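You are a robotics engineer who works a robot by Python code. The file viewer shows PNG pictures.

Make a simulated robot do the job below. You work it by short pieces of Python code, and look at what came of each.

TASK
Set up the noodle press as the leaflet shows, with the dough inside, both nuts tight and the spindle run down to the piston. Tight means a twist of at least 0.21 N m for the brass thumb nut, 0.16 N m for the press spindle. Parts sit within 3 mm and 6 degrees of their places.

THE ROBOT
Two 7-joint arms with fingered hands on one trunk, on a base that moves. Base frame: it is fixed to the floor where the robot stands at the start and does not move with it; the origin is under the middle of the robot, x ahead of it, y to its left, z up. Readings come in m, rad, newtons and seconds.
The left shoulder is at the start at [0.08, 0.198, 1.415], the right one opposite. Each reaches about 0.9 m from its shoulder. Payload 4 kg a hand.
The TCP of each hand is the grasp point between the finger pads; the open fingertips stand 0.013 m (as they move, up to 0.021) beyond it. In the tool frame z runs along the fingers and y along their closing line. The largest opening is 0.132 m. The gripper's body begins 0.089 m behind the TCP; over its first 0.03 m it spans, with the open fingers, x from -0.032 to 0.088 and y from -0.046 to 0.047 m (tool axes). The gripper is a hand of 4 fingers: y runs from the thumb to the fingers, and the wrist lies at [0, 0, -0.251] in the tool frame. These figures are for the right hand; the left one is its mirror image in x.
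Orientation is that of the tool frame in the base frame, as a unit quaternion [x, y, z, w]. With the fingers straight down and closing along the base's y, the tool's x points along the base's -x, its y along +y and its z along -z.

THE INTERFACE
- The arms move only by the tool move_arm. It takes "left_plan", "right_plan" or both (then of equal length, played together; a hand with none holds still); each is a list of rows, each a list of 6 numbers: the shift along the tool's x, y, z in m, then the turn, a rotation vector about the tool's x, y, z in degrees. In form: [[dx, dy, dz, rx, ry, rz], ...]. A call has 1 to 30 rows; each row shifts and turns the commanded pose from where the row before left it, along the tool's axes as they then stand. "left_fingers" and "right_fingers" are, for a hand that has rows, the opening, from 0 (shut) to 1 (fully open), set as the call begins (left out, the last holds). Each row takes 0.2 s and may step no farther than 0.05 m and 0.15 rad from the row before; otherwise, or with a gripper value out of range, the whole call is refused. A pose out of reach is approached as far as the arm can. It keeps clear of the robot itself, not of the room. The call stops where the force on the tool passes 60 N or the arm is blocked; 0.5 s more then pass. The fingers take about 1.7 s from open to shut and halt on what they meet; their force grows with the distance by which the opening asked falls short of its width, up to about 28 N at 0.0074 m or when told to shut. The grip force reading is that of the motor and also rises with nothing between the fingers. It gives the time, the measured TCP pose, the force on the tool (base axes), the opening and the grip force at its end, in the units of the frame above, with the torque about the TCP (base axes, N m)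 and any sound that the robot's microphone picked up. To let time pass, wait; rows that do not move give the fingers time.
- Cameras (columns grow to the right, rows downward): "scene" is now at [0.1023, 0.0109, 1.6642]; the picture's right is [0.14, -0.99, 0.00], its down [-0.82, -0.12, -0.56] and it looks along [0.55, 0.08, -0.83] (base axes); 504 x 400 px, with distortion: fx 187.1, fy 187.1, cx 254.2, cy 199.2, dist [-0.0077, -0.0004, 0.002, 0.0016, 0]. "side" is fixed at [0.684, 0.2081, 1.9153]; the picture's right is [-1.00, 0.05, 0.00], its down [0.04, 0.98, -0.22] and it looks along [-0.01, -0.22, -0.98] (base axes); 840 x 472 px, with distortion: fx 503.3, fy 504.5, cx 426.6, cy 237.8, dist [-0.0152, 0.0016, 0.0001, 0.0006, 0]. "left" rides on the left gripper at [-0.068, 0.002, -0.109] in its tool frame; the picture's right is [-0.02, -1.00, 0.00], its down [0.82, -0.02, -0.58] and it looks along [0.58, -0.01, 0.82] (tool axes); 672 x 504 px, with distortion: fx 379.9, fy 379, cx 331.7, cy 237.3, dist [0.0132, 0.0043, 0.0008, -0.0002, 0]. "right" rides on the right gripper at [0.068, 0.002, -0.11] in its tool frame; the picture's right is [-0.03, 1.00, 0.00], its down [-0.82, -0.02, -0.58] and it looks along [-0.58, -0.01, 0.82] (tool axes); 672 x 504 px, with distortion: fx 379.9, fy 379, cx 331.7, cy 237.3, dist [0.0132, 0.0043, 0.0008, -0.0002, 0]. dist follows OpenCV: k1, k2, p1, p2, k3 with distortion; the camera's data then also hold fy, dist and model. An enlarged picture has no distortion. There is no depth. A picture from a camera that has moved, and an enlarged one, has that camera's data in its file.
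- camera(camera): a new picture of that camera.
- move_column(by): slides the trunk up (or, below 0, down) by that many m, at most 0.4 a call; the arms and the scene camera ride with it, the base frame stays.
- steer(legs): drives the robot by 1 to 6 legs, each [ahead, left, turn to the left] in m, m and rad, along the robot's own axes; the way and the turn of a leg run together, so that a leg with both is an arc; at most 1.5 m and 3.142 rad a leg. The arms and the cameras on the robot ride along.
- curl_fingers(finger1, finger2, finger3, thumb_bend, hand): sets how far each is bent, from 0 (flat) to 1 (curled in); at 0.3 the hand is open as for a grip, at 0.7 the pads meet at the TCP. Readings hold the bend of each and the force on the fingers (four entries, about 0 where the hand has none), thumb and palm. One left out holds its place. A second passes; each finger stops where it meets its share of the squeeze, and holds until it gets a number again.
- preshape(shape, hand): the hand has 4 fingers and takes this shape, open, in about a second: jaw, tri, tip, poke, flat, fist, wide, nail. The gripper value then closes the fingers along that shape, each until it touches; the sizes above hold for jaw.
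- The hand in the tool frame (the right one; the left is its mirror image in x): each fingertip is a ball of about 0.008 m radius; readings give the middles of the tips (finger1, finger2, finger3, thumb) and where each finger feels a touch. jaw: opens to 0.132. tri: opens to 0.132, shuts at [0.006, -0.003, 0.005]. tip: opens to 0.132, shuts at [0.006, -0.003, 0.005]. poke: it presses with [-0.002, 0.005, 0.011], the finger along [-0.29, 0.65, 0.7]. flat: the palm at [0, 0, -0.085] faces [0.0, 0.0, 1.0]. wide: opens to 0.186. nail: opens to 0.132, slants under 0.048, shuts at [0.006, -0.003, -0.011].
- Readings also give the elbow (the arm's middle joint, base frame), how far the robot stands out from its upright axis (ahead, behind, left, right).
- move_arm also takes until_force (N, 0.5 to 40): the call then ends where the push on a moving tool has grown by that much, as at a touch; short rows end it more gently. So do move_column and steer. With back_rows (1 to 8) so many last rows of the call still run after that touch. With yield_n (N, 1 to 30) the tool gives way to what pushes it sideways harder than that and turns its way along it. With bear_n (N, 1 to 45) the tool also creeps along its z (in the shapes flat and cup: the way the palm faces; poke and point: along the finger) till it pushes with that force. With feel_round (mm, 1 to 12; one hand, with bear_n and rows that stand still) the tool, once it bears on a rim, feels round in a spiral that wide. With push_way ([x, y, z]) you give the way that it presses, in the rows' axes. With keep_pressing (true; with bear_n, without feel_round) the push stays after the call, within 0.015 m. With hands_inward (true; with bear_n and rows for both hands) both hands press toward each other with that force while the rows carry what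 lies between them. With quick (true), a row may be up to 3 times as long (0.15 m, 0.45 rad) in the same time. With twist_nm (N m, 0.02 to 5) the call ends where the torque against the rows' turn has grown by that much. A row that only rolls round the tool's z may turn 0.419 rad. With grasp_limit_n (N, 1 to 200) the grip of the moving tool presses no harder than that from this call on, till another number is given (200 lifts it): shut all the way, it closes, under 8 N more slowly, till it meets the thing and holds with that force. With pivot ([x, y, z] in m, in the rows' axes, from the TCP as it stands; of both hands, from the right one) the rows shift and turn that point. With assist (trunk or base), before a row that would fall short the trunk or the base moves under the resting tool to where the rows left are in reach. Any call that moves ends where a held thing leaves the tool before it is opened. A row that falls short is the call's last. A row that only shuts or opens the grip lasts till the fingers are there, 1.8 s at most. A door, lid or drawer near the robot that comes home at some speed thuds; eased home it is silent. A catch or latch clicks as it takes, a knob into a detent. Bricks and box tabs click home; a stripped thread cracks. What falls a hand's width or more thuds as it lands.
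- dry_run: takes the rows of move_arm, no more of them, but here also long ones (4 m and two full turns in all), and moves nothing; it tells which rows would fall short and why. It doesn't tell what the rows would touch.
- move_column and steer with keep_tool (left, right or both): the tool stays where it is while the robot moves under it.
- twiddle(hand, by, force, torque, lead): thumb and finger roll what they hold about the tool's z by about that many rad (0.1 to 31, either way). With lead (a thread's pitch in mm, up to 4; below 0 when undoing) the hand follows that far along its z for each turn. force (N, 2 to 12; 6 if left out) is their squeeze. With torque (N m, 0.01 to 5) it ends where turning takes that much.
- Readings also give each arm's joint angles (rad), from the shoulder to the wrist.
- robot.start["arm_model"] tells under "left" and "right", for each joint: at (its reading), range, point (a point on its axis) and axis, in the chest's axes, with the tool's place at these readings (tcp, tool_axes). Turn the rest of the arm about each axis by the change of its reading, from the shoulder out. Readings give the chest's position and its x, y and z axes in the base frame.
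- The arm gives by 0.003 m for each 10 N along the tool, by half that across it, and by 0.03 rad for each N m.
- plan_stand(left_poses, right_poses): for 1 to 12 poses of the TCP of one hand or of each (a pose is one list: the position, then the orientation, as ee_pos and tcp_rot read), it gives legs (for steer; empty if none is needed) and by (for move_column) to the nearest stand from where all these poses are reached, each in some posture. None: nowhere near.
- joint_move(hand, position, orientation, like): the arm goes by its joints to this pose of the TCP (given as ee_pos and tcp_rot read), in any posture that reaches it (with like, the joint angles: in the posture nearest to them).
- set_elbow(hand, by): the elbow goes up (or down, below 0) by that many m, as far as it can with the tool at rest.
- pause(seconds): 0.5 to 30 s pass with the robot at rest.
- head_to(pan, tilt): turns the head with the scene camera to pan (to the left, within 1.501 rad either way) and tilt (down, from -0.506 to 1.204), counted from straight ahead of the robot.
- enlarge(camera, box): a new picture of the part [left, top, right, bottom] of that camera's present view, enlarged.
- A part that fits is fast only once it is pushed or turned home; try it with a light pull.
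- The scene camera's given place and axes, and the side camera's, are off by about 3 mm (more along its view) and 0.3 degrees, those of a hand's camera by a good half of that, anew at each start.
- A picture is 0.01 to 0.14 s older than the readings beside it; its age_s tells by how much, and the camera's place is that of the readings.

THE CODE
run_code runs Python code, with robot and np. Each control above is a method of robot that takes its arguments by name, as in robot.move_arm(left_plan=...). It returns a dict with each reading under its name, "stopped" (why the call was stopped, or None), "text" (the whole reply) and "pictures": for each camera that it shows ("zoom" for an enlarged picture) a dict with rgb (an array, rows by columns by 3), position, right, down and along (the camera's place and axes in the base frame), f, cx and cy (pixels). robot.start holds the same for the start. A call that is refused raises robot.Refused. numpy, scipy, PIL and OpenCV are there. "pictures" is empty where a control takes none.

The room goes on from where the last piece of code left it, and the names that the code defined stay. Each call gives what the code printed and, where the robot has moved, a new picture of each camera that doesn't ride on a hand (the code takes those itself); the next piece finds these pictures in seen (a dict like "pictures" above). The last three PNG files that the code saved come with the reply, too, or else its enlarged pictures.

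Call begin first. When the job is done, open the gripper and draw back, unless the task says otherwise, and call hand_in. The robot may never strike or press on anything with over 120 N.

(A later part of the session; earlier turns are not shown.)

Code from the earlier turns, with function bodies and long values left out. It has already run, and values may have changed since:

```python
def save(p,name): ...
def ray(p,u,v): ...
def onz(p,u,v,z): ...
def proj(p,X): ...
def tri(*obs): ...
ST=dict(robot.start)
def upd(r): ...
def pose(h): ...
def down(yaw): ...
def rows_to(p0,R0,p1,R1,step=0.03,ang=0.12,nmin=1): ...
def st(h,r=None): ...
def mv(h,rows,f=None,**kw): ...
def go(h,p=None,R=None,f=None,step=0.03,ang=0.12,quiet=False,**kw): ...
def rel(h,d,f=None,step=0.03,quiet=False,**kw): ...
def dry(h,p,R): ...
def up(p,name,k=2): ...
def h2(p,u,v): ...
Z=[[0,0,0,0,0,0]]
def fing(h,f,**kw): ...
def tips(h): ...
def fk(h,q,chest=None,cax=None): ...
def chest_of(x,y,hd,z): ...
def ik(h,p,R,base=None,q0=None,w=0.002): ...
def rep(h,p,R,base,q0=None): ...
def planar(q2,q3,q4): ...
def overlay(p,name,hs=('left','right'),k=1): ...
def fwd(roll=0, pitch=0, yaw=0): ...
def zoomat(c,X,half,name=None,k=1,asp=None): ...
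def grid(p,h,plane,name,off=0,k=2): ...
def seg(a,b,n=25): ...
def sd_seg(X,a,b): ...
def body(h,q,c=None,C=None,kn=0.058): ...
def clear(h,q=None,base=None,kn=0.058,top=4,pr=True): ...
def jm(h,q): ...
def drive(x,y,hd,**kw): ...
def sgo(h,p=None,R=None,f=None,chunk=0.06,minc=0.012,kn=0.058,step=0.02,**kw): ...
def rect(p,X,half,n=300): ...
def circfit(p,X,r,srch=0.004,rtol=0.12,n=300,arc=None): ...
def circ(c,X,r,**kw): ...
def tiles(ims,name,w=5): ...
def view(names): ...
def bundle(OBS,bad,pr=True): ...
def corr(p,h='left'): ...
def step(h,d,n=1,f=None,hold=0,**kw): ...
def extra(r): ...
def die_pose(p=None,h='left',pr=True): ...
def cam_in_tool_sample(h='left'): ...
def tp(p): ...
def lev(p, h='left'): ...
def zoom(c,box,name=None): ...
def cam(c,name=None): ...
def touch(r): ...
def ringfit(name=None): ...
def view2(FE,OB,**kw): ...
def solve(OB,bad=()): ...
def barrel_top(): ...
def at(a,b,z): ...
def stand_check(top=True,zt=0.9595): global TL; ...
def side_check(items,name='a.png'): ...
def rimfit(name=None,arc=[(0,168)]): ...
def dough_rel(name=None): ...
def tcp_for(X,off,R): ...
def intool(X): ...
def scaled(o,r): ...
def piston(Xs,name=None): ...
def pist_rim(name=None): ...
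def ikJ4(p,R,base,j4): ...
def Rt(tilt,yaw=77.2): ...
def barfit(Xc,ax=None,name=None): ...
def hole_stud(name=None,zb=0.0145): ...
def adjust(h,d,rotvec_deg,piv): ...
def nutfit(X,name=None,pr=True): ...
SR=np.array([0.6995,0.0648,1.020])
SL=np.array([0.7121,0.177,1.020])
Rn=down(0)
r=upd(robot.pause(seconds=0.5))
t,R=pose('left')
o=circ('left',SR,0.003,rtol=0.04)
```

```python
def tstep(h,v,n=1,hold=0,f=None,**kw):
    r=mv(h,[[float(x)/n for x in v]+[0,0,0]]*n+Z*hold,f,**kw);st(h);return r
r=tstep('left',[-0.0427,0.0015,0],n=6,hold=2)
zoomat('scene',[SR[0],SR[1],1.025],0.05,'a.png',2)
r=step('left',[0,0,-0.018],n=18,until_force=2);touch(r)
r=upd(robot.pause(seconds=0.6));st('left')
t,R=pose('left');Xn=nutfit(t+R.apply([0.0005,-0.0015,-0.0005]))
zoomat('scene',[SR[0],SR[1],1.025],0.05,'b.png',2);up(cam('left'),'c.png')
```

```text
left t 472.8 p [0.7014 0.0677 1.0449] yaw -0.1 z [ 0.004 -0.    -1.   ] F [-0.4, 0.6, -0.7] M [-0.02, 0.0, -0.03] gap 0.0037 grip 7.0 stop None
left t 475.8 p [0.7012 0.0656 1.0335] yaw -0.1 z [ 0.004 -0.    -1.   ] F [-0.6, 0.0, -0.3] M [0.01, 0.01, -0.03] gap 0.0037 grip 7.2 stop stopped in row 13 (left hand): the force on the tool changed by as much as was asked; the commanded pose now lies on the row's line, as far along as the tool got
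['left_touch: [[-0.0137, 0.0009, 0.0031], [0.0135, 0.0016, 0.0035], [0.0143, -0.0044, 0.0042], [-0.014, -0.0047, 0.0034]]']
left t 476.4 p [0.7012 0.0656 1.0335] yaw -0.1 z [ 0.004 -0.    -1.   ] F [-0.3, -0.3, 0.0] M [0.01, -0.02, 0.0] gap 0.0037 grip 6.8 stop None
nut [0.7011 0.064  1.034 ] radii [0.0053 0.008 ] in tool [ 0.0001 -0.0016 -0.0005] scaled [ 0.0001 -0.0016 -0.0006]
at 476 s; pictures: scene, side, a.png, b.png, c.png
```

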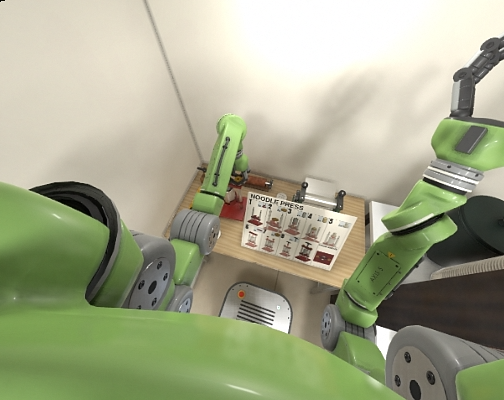

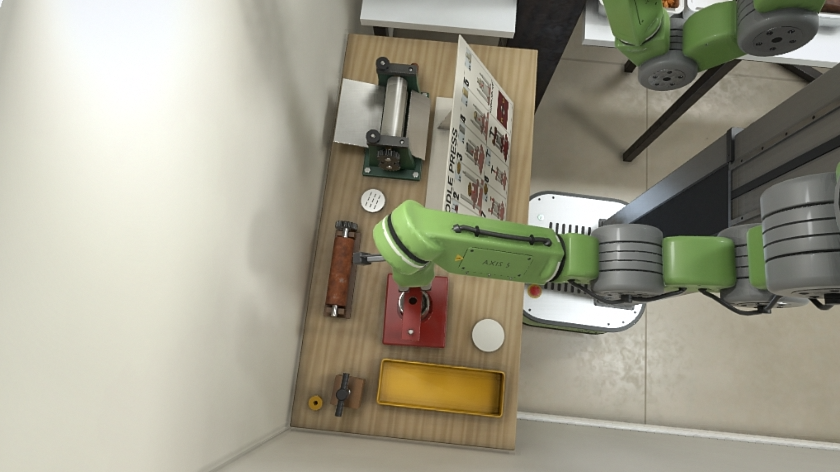

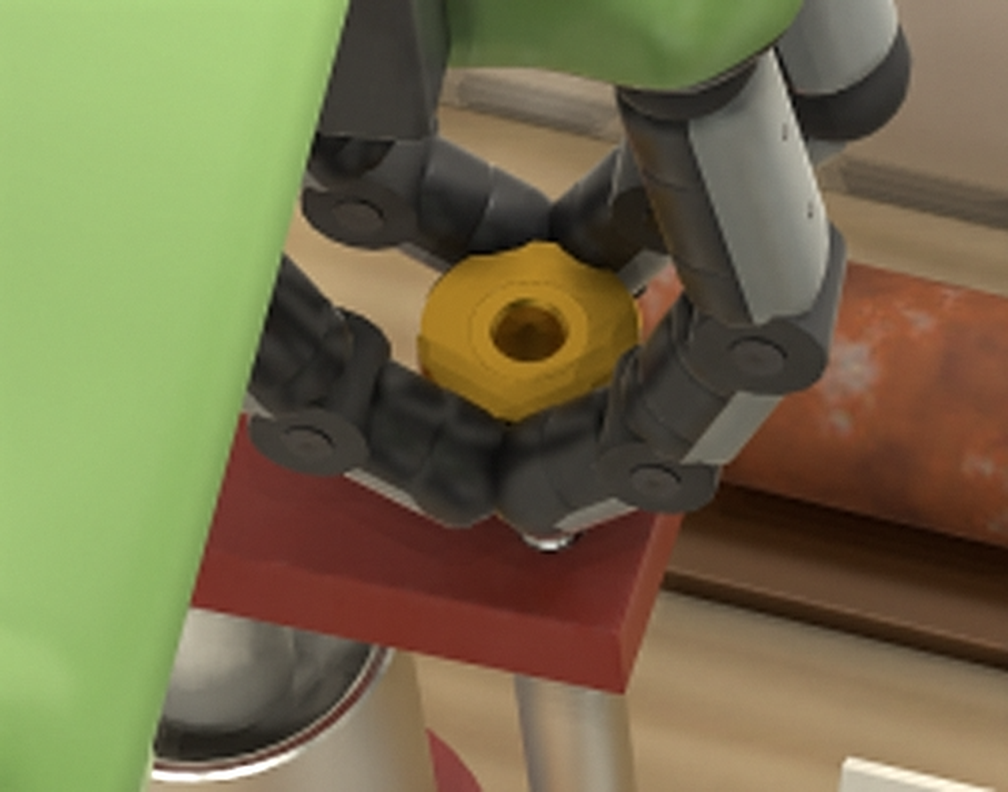

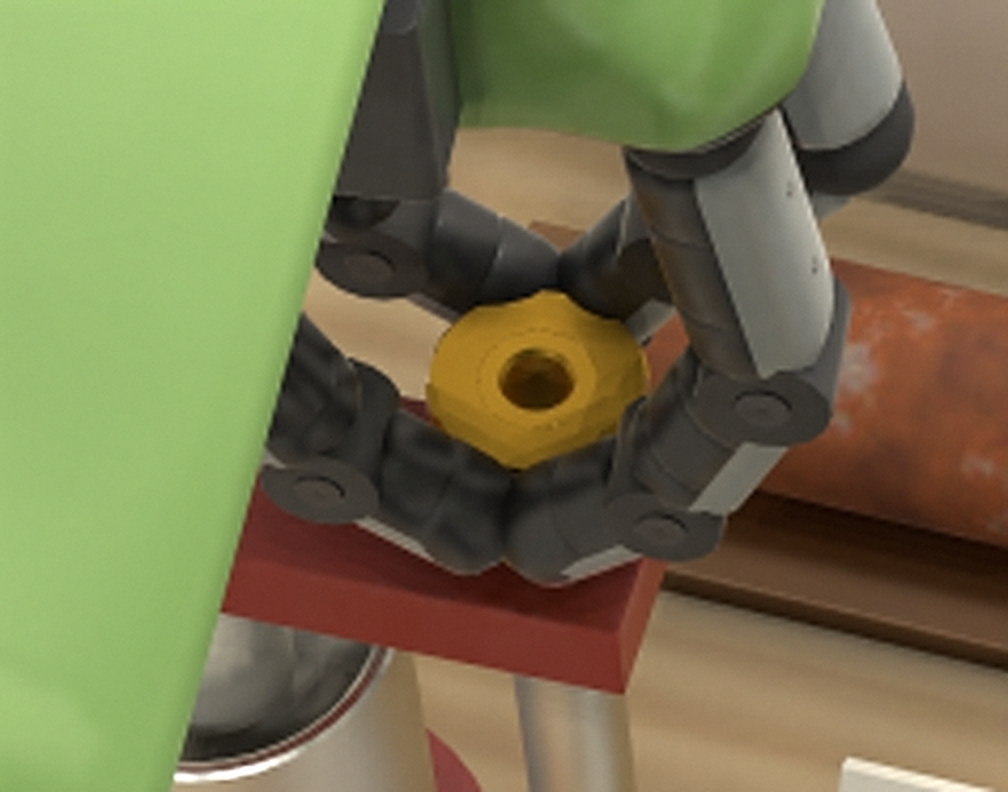

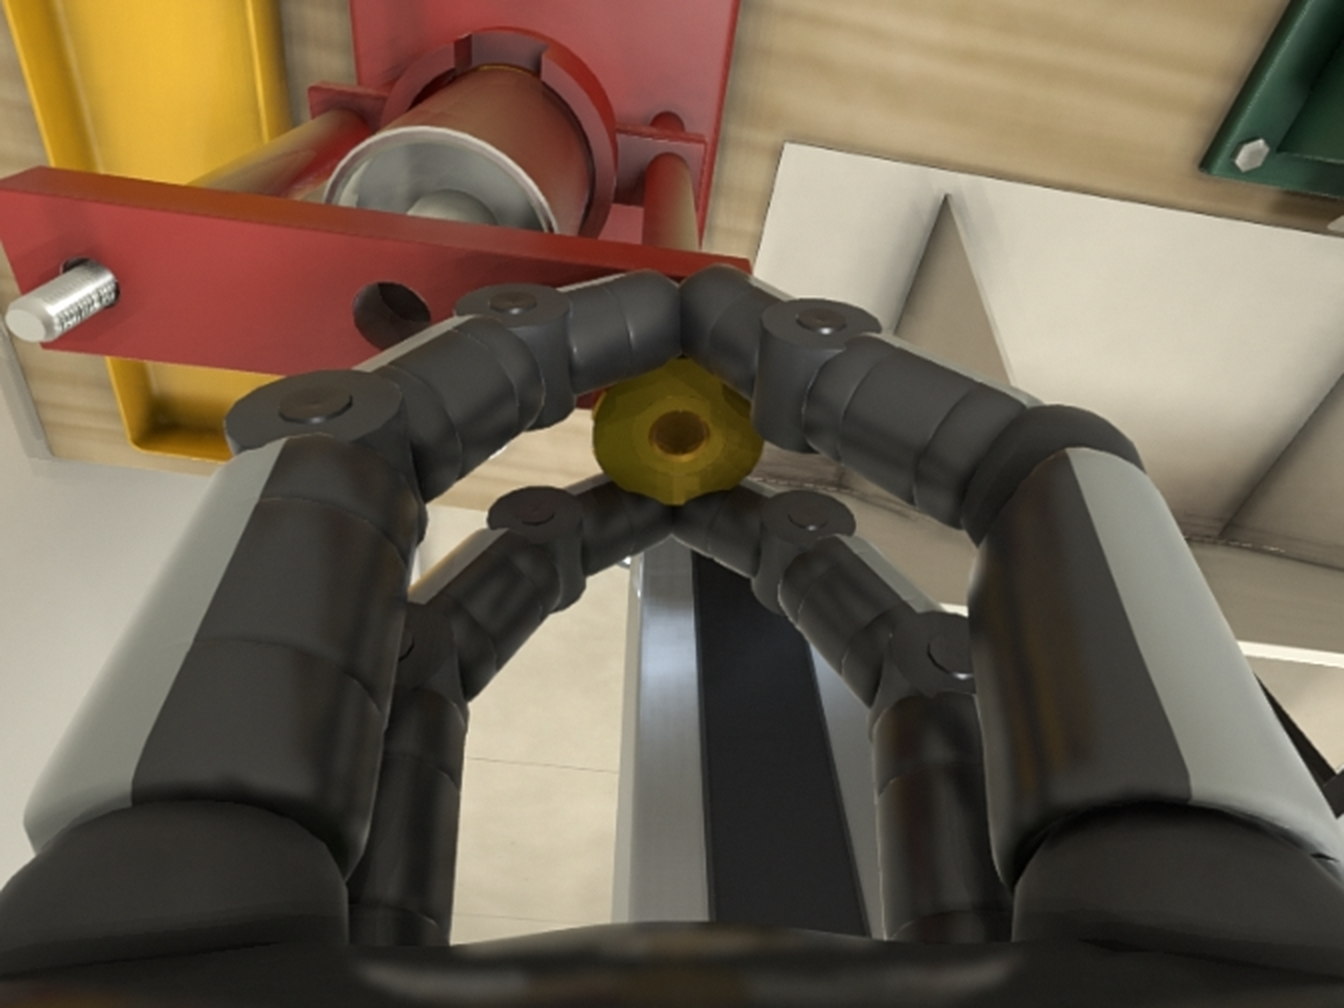

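```python
r=robot.pause(seconds=0.5); upd(r)
print(r['text'])
import inspect
cam('left','l.png')
```

```text
time: 476.9
left_ee_pos: [0.7013, 0.0656, 1.0335]
left_tcp_rot: [0.001, 1.0, 0.0, 0.002]
left_wrist_force: [-0.2, -0.4, -1.4]
left_mean force: [-0.41, -0.09, -0.7]
left_moment: [0.02, -0.01, -0.01]
left_finger_gap: 0.0037
left_grip_force: 6.6
left_shape: jaw
left_bend: [0.72, 0.72, 0.71, 0.69]
left_finger forces: [10.4, 5.6, 10.1, 0.0, 4.3, 0.2]
left_fingertips: [[-0.0181, 0.0038, 0.0031], [0.0179, 0.0041, 0.0041], [0.0176, -0.0058, 0.0034], [-0.0184, -0.0078, 0.0029]]
left_touch: [[-0.0134, 0.0019, 0.0027], [0.0127, 0.0017, 0.0044], [0.0149, -0.0041, 0.0045], [-0.0142, -0.005, 0.0031]]
left_joint angles: [0.058, -0.225, 1.396, 0.726, 0.93, -2.428, 2.616]
left_elbow: [0.4015, 0.1014, 1.2222]
right_ee_pos: [0.561, -0.3573, 1.5672]
right_tcp_rot: [-0.047, 0.317, -0.424, 0.847]
right_wrist_force: [0.0, -0.1, -0.1]
right_mean force: [0.08, -0.2, -0.15]
right_moment: [0.0, -0.01, 0.0]
right_finger_gap: 0.0385
right_grip_force: 0.0
right_shape: jaw
right_bend: [0.58, 0.58, 0.58, 0.58]
right_finger forces: [0.0, 0.1, 0.0, 0.0, 0.0, 0.0]
right_fingertips: [[0.0175, 0.0273, 0.0049], [-0.0174, 0.0274, 0.0054], [-0.0191, -0.0268, 0.005], [0.0176, -0.0279, 0.005]]
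right_joint angles: [0.003, -0.372, 0.757, 2.243, 2.539, 0.182, 1.356]
right_elbow: [0.2344, -0.2789, 1.1188]
trunk travel left (down, up): [-0.828, 0.012]
robot x, y, heading: [0.1576, -0.0624, -0.175]
stands out: [0.608, 0.275, 0.283, 0.284]
chest position: [0.1582, -0.0631, 1.418]
chest axes: [[0.9847, -0.1741, -0.0017], [0.1741, 0.9847, -0.0001], [0.0017, -0.0002, 1.0]]
head pan, tilt: [0.298, 1.049]
at 477 s; pictures: scene, side, l.png
```

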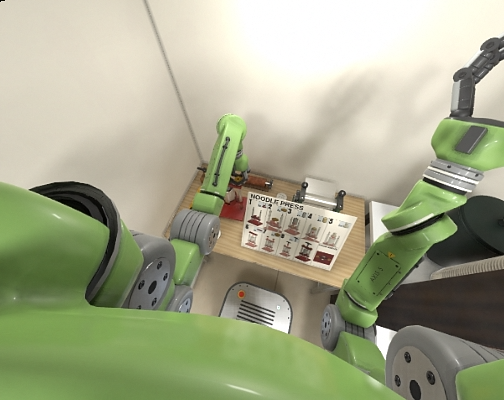

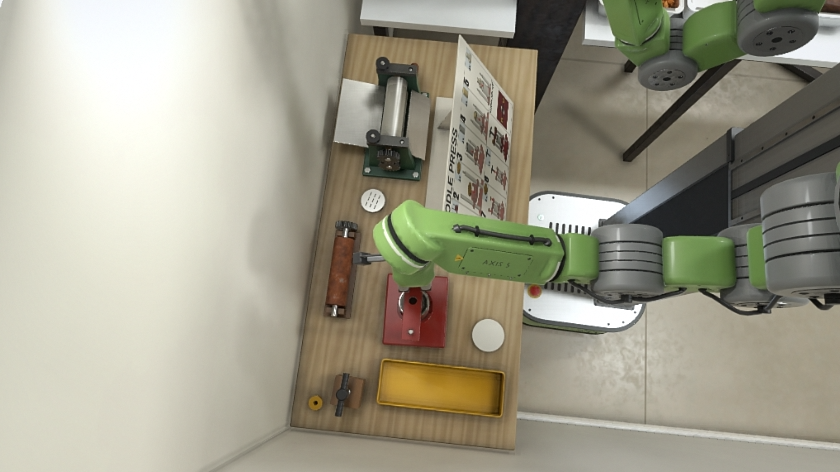

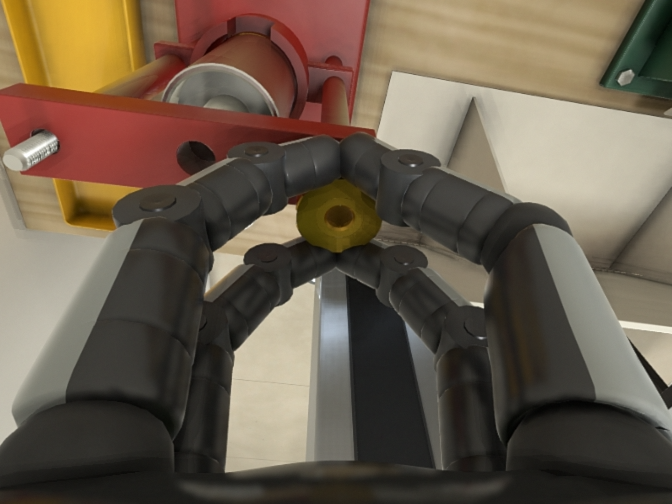

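```python
t,R=pose('left')
X=t+R.apply([0.0001,-0.0016,-0.0005])
z=zoomat('left',X,0.03,'z1.png')
Y=nutfit(X,'z2.png')
print(SR,SL)
```

```text
nut [0.7012 0.064  1.034 ] radii [0.0053 0.008 ] in tool [ 0.0001 -0.0016 -0.0005] scaled [ 0.     -0.0016 -0.0006]
[0.6995 0.0648 1.02  ] [0.7121 0.177  1.02  ]
at 477 s; pictures: z1.png, z2.png
```

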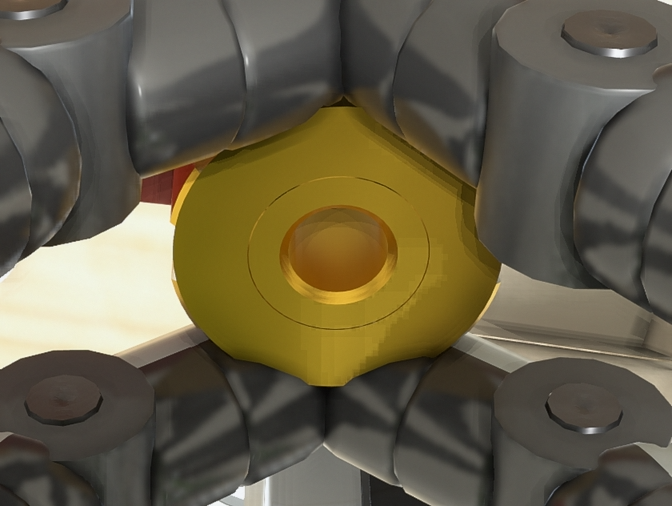

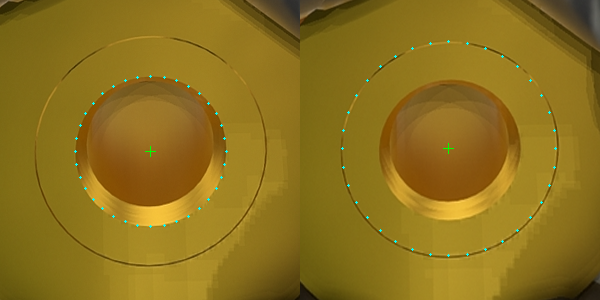

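```python
a=circ('left',np.array([0.7065,0.1215,1.000]),0.0076,rtol=0.06,srch=0.004)
print(a[0],a[1],scaled(a,0.0076))
z=zoomat('left',np.array([0.7121,0.177,1.012]),0.03,'z1.png')
b=circ('left',np.array([0.7121,0.177,1.020]),0.0034,rtol=0.2,srch=0.003)
print(b[0],b[1])
tiles([a[2],b[2]],'z2.png')
```

```text
[0.7071 0.1214 1.    ] 0.007780399482566464 [0.7086 0.1201 1.0033]
[0.7134 0.1774 1.02  ] 0.0030037533521380354
at 477 s; pictures: z1.png, z2.png
```

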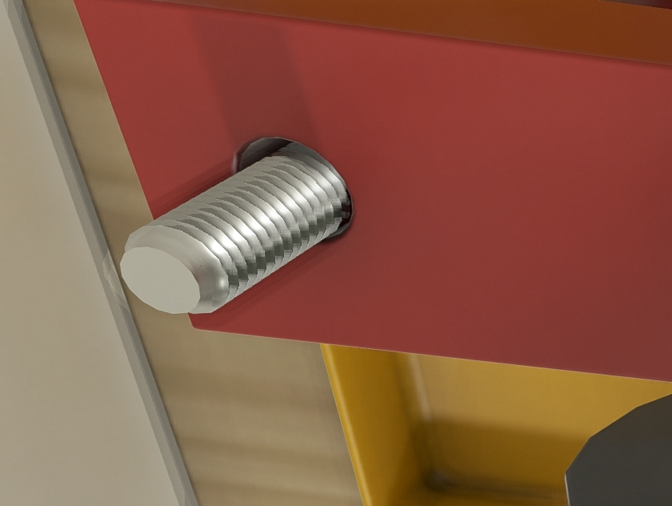

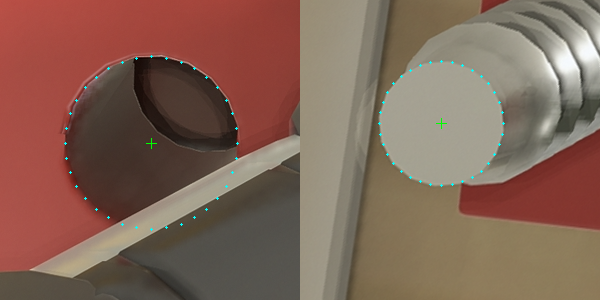

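```python
step('left',[0,0,0.0012],1,hold=1)
step('left',[-0.0004,0.0014,0],1,hold=2)
t,R=pose('left'); Y=nutfit(t+R.apply([0.0001,-0.0016,-0.0005]))
b=circ('left',np.array([0.7134,0.1774,1.020]),0.003,rtol=0.1,srch=0.003); print(b[0],b[1], 'rel',Y-b[0])
r=mv('left',Z*8,bear_n=2.5); st('left'); print(r['text'][:400])
t,R=pose('left'); Y=nutfit(t+R.apply([0.0001,-0.0016,-0.0005]))
b=circ('left',np.array([0.7134,0.1774,1.020]),0.003,rtol=0.1,srch=0.003); print(b[0],b[1], 'rel',Y-b[0])
tips('left')
```

```text
left t 477.4 p [0.7021 0.0656 1.0345] yaw -0.1 z [ 0.004 -0.    -1.   ] F [0.0, 0.0, -0.2] M [0.0, 0.0, 0.02] gap 0.0037 grip 7.4 stop None
left t 478.1 p [0.7023 0.0677 1.0345] yaw -0.1 z [ 0.004 -0.    -1.   ] F [-0.1, -0.4, -0.6] M [0.0, 0.0, 0.01] gap 0.0037 grip 7.3 stop None
nut [0.7022 0.0661 1.035 ] radii [0.0053 0.008 ] in tool [ 0.0001 -0.0016 -0.0005] scaled [ 0.0001 -0.0016 -0.0005]
[0.7144 0.1773 1.02  ] 0.00299639133365514 rel [-0.0122 -0.1112  0.015 ]
left t 479.9 p [0.7003 0.0689 1.032 ] yaw -0.1 z [ 0.004 -0.    -1.   ] F [0.6, -1.9, 2.5] M [-0.03, 0.0, -0.02] gap 0.0038 grip 6.9 stop None
time: 479.9
left_ee_pos: [0.7003, 0.0689, 1.032]
left_tcp_rot: [0.001, 1.0, 0.0, 0.002]
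left_wrist_force: [0.6, -1.9, 2.5]
left_mean force: [-0.5, -0.74, 1.48]
left_moment: [-0.03, 0.0, -0.02]
left_finger_gap: 0.0038
left_grip_force: 6.9
left_shape: jaw
left_bend: [0.72, 0.72, 0.71, 0.69]
left_finger forces: [10.5, 5.6, 11.1, 0.0, 4.7, 0.0]
left_fingertips: [[-0.0181, 0.0038, 0.0031], [0.0179, 0.0
nut [0.6999 0.0674 1.0325] radii [0.0053 0.0081] in tool [ 0.0004 -0.0015 -0.0005] scaled [-0.0009 -0.0015 -0.0026]
[0.7133 0.1783 1.02  ] 0.002984454357831895 rel [-0.0134 -0.1109  0.0125]
jaw gap 0.0038 bend [0.72, 0.72, 0.71, 0.69] tips [[-0.0181, 0.0038, 0.0031], [0.0179, 0.0041, 0.0041], [0.0176, -0.0058, 0.0034], [-0.0184, -0.0078, 0.0029]] ff [10.5, 5.6, 11.1, 0.0, 4.7, 0.0]
at 480 s; pictures: scene, side, 968_zoom.png, 970_zoom.png, 972_zoom.png
```

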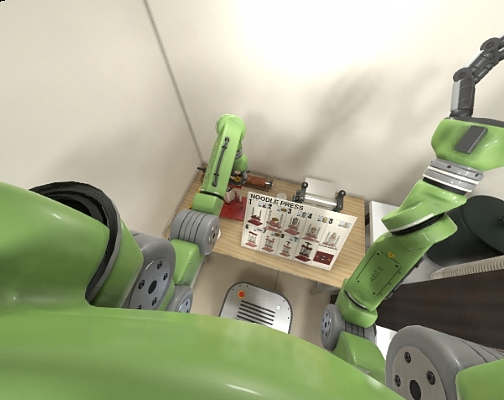

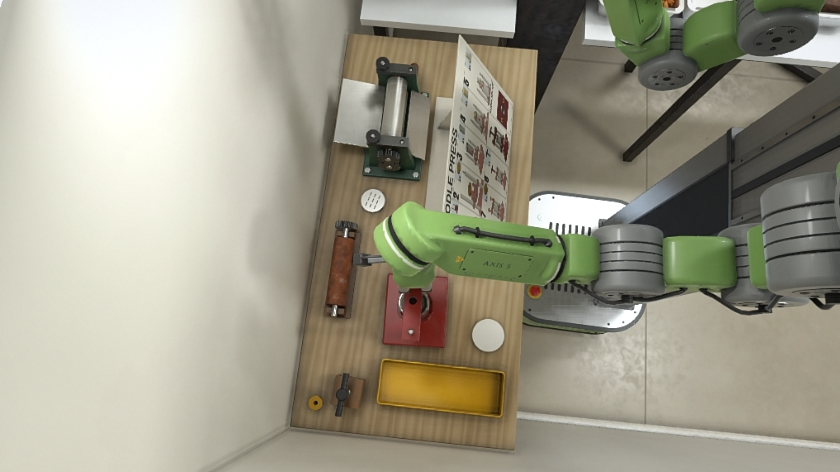

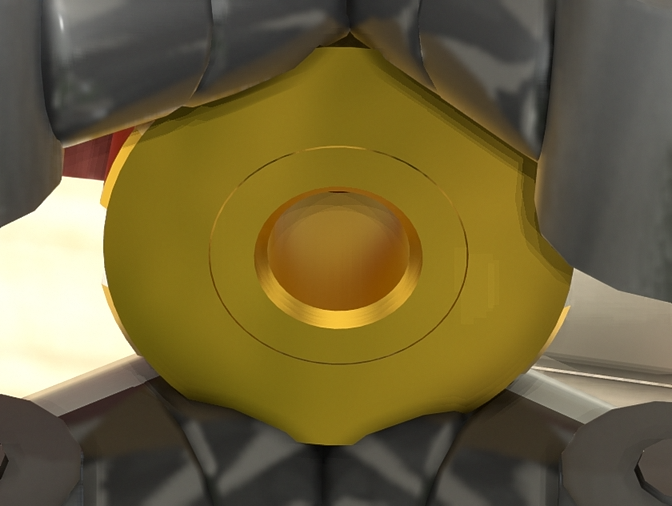

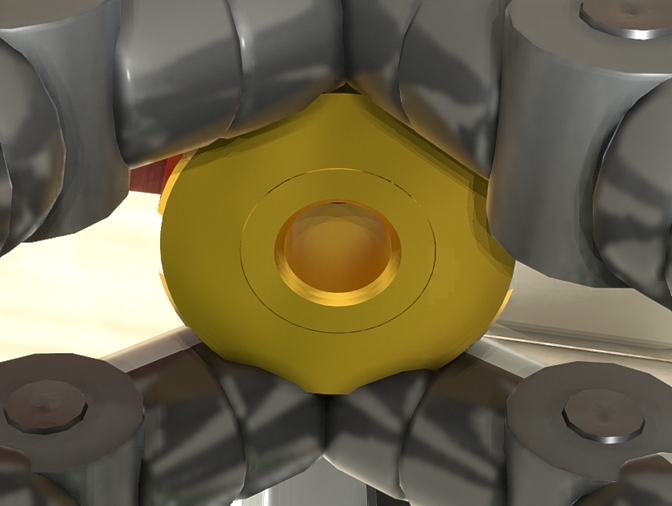

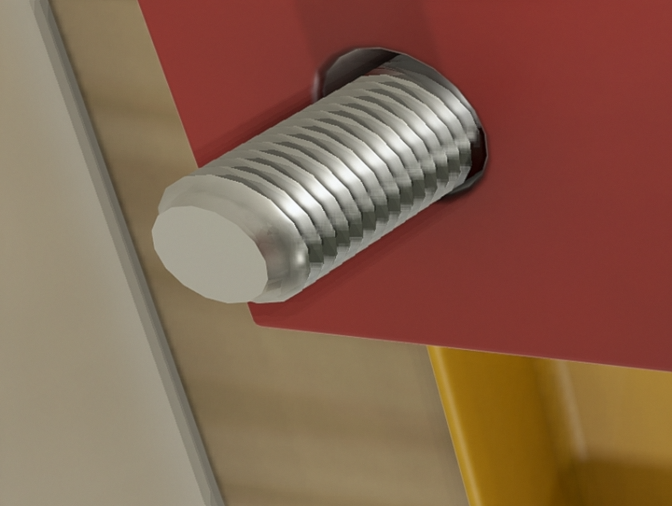

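```python
PIV=[0.0002,-0.0015,0.0]
def roll(deg,per=8,hold=2,**kw):
    n=max(1,int(np.ceil(abs(deg)/per-1e-9)))
    r=mv('left',[[0,0,0,0,0,deg/n]]*n+Z*hold,**kw);st('left')
    print('   J7',ST['left_joint angles'][6],'meanF',r.get('left_mean force'),[l for l in r['text'].split('\n') if 'sound' in l or 'heard' in l])
    return r
for k in range(2):
    r=roll(72,bear_n=2.5,twist_nm=0.15,pivot=PIV)
    if r['stopped']: break
t,R=pose('left'); Y=nutfit(t+R.apply([0.0001,-0.0016,-0.0005]))
cam('left','l.png')
```

```text
left t 482.4 p [0.7034 0.0667 1.0251] yaw -71.9 z [-0.002  0.001 -1.   ] F [-0.1, -2.0, -0.3] M [0.01, 0.01, 0.03] gap 0.001 grip 5.2 stop None
   J7 1.445 meanF [-0.09, -1.13, -0.02] []
left t 485.0 p [0.7029 0.0641 1.0216] yaw -144.0 z [-0.002 -0.001 -1.   ] F [-0.7, -1.5, 2.0] M [-0.04, 0.0, 0.05] gap 0.0002 grip 6.8 stop None
   J7 0.302 meanF [-0.1, -2.68, 2.0] []
nut [0.7021 0.0645 1.0221] radii [0.0053 0.008 ] in tool [-0.0004 -0.0008 -0.0005] scaled [ 0.     -0.0008  0.0002]
at 485 s; pictures: scene, side, l.png
```

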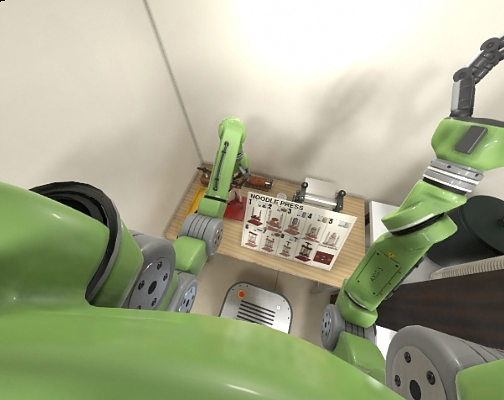

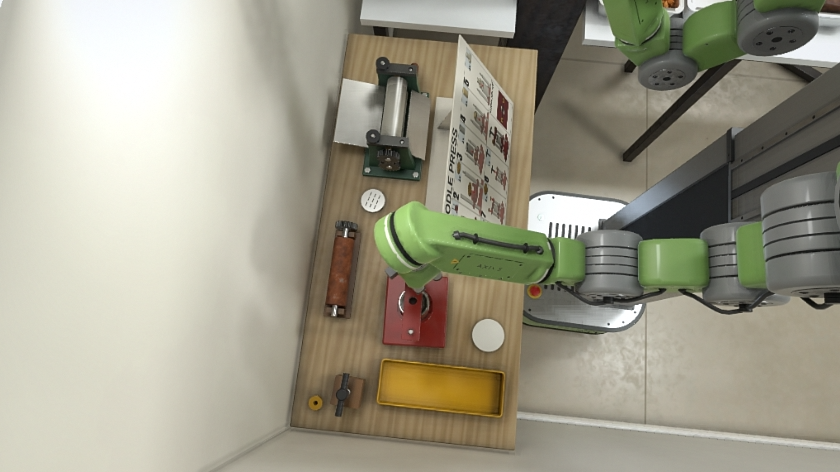

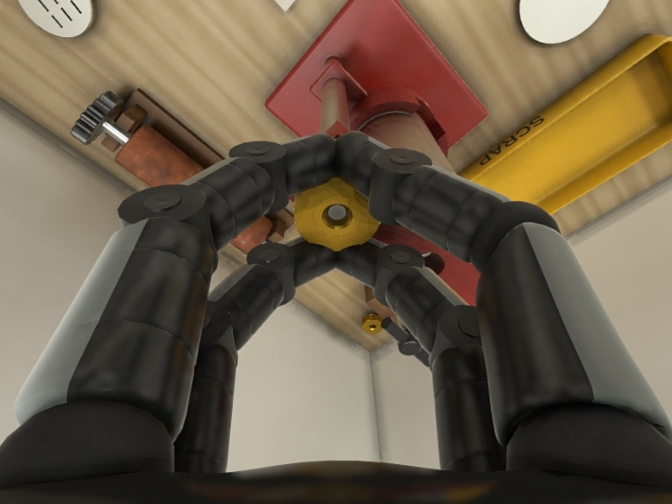

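```python
t,R=pose('left')
z=zoomat('left',t+R.apply([0,-0.001,0]),0.03,'z1.png')
tips('left')
PIV=[-0.0002,-0.0008,0.0]
for k in range(2):
    r=roll(72,bear_n=2.5,twist_nm=0.15,pivot=PIV)
    if r['stopped']: break
t,R=pose('left'); Y=nutfit(t+R.apply([0.0001,-0.001,-0.0005]))
z=zoomat('left',t+R.apply([0,-0.001,0]),0.03,'z2.png')
cam('left','l.png'); tips('left')
```

```text
jaw gap 0.0002 bend [0.71, 0.72, 0.71, 0.71] tips [[-0.0183, 0.0053, 0.0052], [0.0179, 0.0041, 0.0041], [0.0176, -0.006, 0.0054], [-0.0182, -0.0057, 0.0038]] ff [13.9, 8.8, 11.7, 0.0, 7.6, 0.0]
left t 487.4 p [0.7002 0.0635 1.0217] yaw 144.0 z [-0.001  0.004 -1.   ] F [-3.5, -2.3, 2.4] M [0.0, 0.02, 0.03] gap 0.0002 grip 7.1 stop None
   J7 -0.784 meanF [-2.53, -2.18, 2.18] []
left t 489.8 p [0.6997 0.0652 1.0211] yaw 72.0 z [-0.004  0.005 -1.   ] F [-2.6, -1.5, 1.5] M [0.01, 0.0, 0.01] gap 0.0002 grip 6.6 stop None
   J7 -2.021 meanF [-3.36, -1.57, 1.16] []
nut [0.7001 0.0655 1.0216] radii [0.0051 0.008 ] in tool [-0.0004 -0.0003 -0.0005] scaled [ 0.     -0.0003  0.0001]
jaw gap 0.0002 bend [0.71, 0.72, 0.71, 0.72] tips [[-0.0183, 0.0053, 0.0052], [0.0179, 0.0041, 0.0041], [0.018, -0.0049, 0.0054], [-0.0191, -0.005, 0.0035]] ff [14.6, 10.7, 13.7, 0.0, 7.2, 0.0]
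at 490 s; pictures: scene, side, z1.png, z2.png, l.png
```

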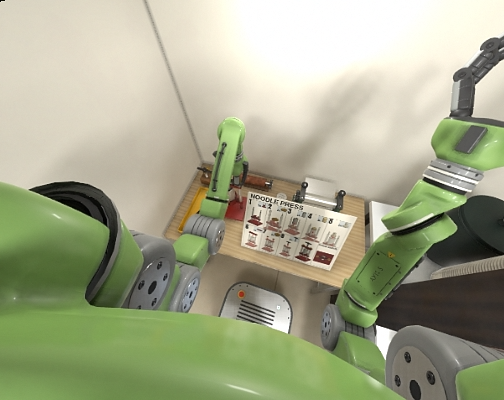

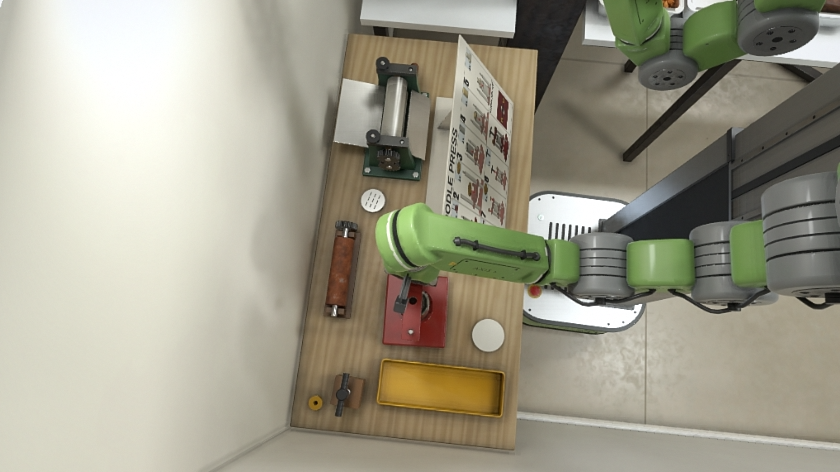

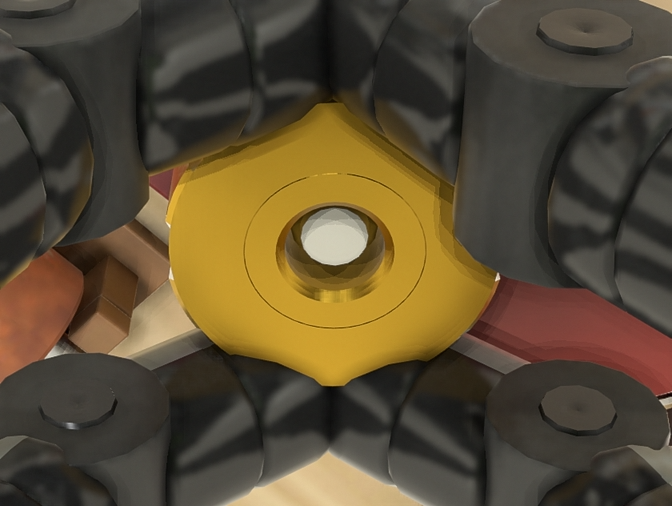

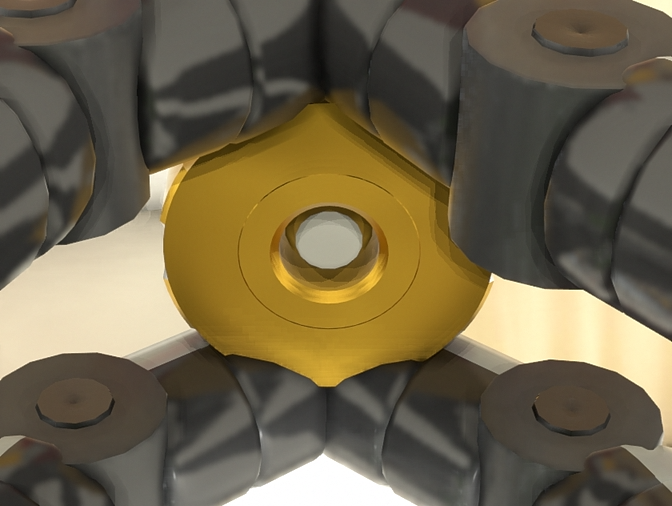

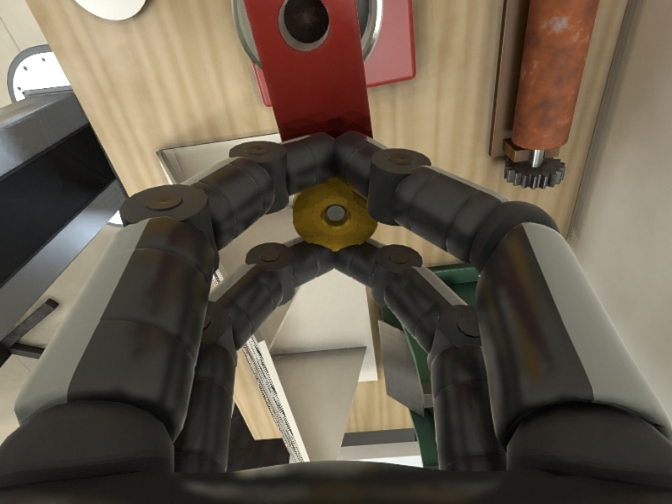

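```python
def yawof(h='left'):
    m=pose(h)[1].as_matrix();return np.degrees(np.arctan2(-m[0,1],m[1,1]))
tstep('left',[0,0,-0.0005],1,hold=3,f=0.24)
tips('left')
t,R=pose('left'); Y=nutfit(t+R.apply([0.0,-0.0003,-0.001]),'z2.png')
z=zoomat('left',t,0.03,'z1.png')
r=roll(-288,per=24,hold=1)
t,R=pose('left'); Y=nutfit(Y)
cam('left','l.png')
```

```text
left t 491.4 p [0.7014 0.0659 1.0218] yaw 72.2 z [-0.002  0.003 -1.   ] F [0.0, -0.2, 0.1] M [-0.03, -0.03, -0.01] gap 0.0323 grip 0.1 stop None
jaw gap 0.0323 bend [0.6, 0.6, 0.6, 0.6] tips [[-0.0187, 0.0249, 0.0057], [0.018, 0.0238, 0.004], [0.0179, -0.0249, 0.0051], [-0.0176, -0.0241, 0.0048]] ff [0.0, 0.0, 0.0, 0.0, 0.0, 0.1]
nut [0.7009 0.0654 1.0228] radii [0.0051 0.0081] in tool [ 0.0006  0.0004 -0.001 ] scaled [-0.0006  0.0004 -0.0028]
left t 494.4 p [0.7005 0.0668 1.0204] yaw 0.3 z [ 0.002  0.002 -1.   ] F [-0.4, 0.8, -0.1] M [-0.01, 0.01, -0.05] gap 0.0327 grip 0.0 stop None
   J7 2.512 meanF None []
nut [0.7019 0.0661 1.0228] radii [0.0052 0.0078] in tool [-0.0014 -0.0007 -0.0024] scaled [ 0.     -0.0007 -0.0002]
at 494 s; pictures: scene, side, z2.png, z1.png, l.png
```

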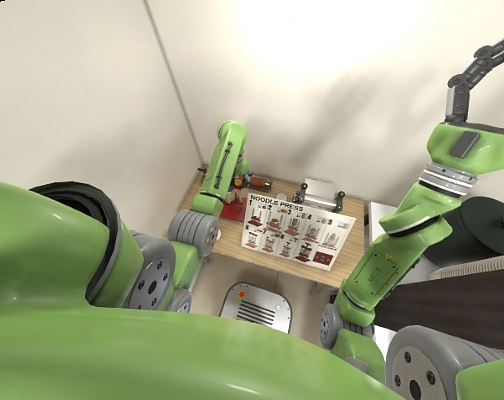

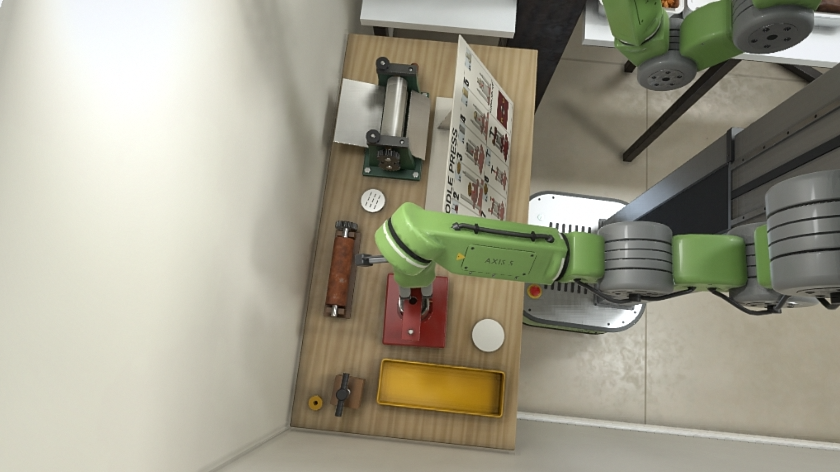

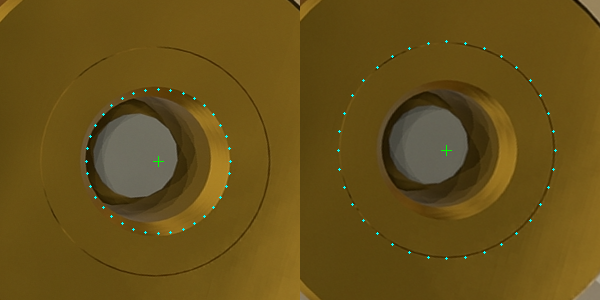

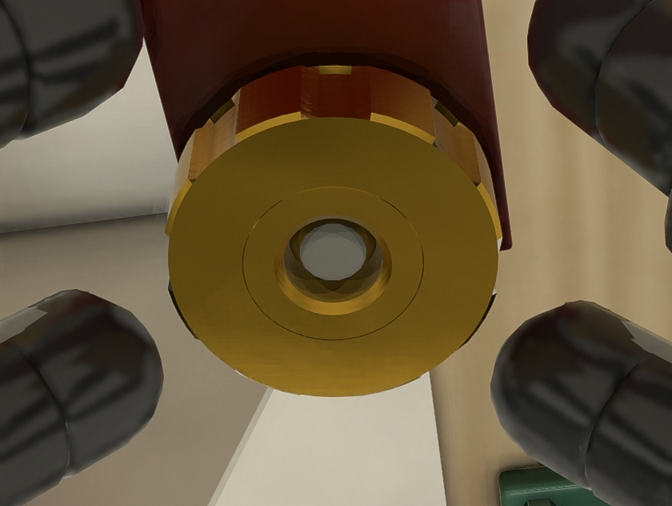

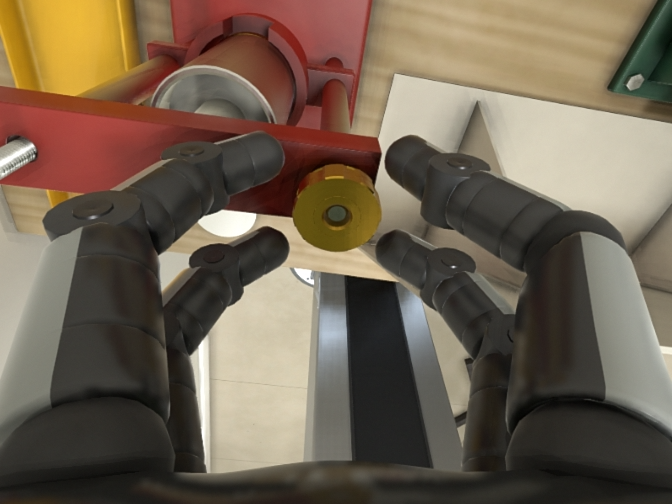

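```python
def nutheight(S,zg,name=None):
    # S stud tip (z=1.020), zg guess of nut top z
    X=np.array([S[0],S[1],zg])
    b=circ('left',X,0.008,rtol=0.04,srch=0.0022)
    s=circ('left',np.array([b[0][0],b[0][1],1.020]),0.003,rtol=0.05,srch=0.002)
    c=b[3]['position'];d=b[0]-c
    # point on ray closest to the stud axis
    k=((s[0][:2]-c[:2])@d[:2])/(d[:2]@d[:2]);P=c+k*d
    if name: tiles([b[2],s[2]],name)
    print('nut top',P.round(4),'r',round(b[1]*k,5),'stud',s[0],round(s[1],5),'in tool',intool(P))
    return P,s[0]
P,S1=nutheight(np.array([0.7006,0.066,1.02]),1.0215,'z2.png')
def centre_on(P,dz=-0.001,**kw):
    t,R=pose('left');d=np.array(P)+[0,0,dz]-t
    return step('left',d,1,hold=1,**kw)
centre_on(P,-0.0005)
tstep('left',[0,0,0],1,hold=2,f=0.0,grasp_limit_n=7); tips('left')
r=roll(312,per=24,bear_n=1.5,twist_nm=0.15,hold=2)
tips('left')
tstep('left',[0,0,0],1,hold=3,f=0.24)
P,S1=nutheight(S1,P[2]-0.001,'z1.png')
```

```text
nut top [0.7015 0.066  1.0221] r 0.00802 stud [0.7015 0.0661 1.02  ] 0.00299 in tool [-0.001  -0.0008 -0.0017]
left t 494.9 p [0.7016 0.065  1.0217] yaw 0.2 z [ 0.002  0.002 -1.   ] F [-0.3, 0.3, -0.6] M [-0.03, 0.01, 0.0] gap 0.0327 grip 0.2 stop None
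left t 496.9 p [0.7019 0.0655 1.0207] yaw -0.0 z [-0.002  0.002 -1.   ] F [-0.5, 0.4, 0.6] M [0.0, -0.01, -0.01] gap 0.0044 grip 6.7 stop None
jaw gap 0.0044 bend [0.71, 0.69, 0.69, 0.69] tips [[-0.0174, 0.0073, 0.003], [0.0176, 0.0105, 0.005], [0.0183, -0.0103, 0.0044], [-0.0193, -0.007, 0.0036]] ff [6.1, 6.7, 6.4, 0.0, 4.7, 0.0]
left t 500.1 p [0.7004 0.0653 1.0187] yaw 47.5 z [-0.001  0.006 -1.   ] F [-3.2, -0.6, 1.4] M [0.02, -0.03, -0.01] gap 0.0035 grip 6.5 stop None
   J7 -2.442 meanF [-3.63, -0.25, 1.58] []
jaw gap 0.0035 bend [0.71, 0.71, 0.71, 0.71] tips [[-0.0184, 0.0069, 0.004], [0.0175, 0.0065, 0.0029], [0.0182, -0.0062, 0.0029], [-0.0203, -0.0052, 0.0035]] ff [7.5, 7.2, 5.9, 0.0, 7.2, 0.0]
left t 501.7 p [0.701  0.0647 1.0188] yaw 47.9 z [-0.004  0.005 -1.   ] F [0.5, 0.1, -0.4] M [-0.02, 0.01, -0.03] gap 0.0325 grip 0.0 stop None
nut top [0.6997 0.0652 1.0213] r 0.00796 stud [0.6997 0.0652 1.02  ] 0.00302 in tool [ 0.0005  0.0013 -0.0025]
at 502 s; pictures: scene, side, z2.png, z1.png
```

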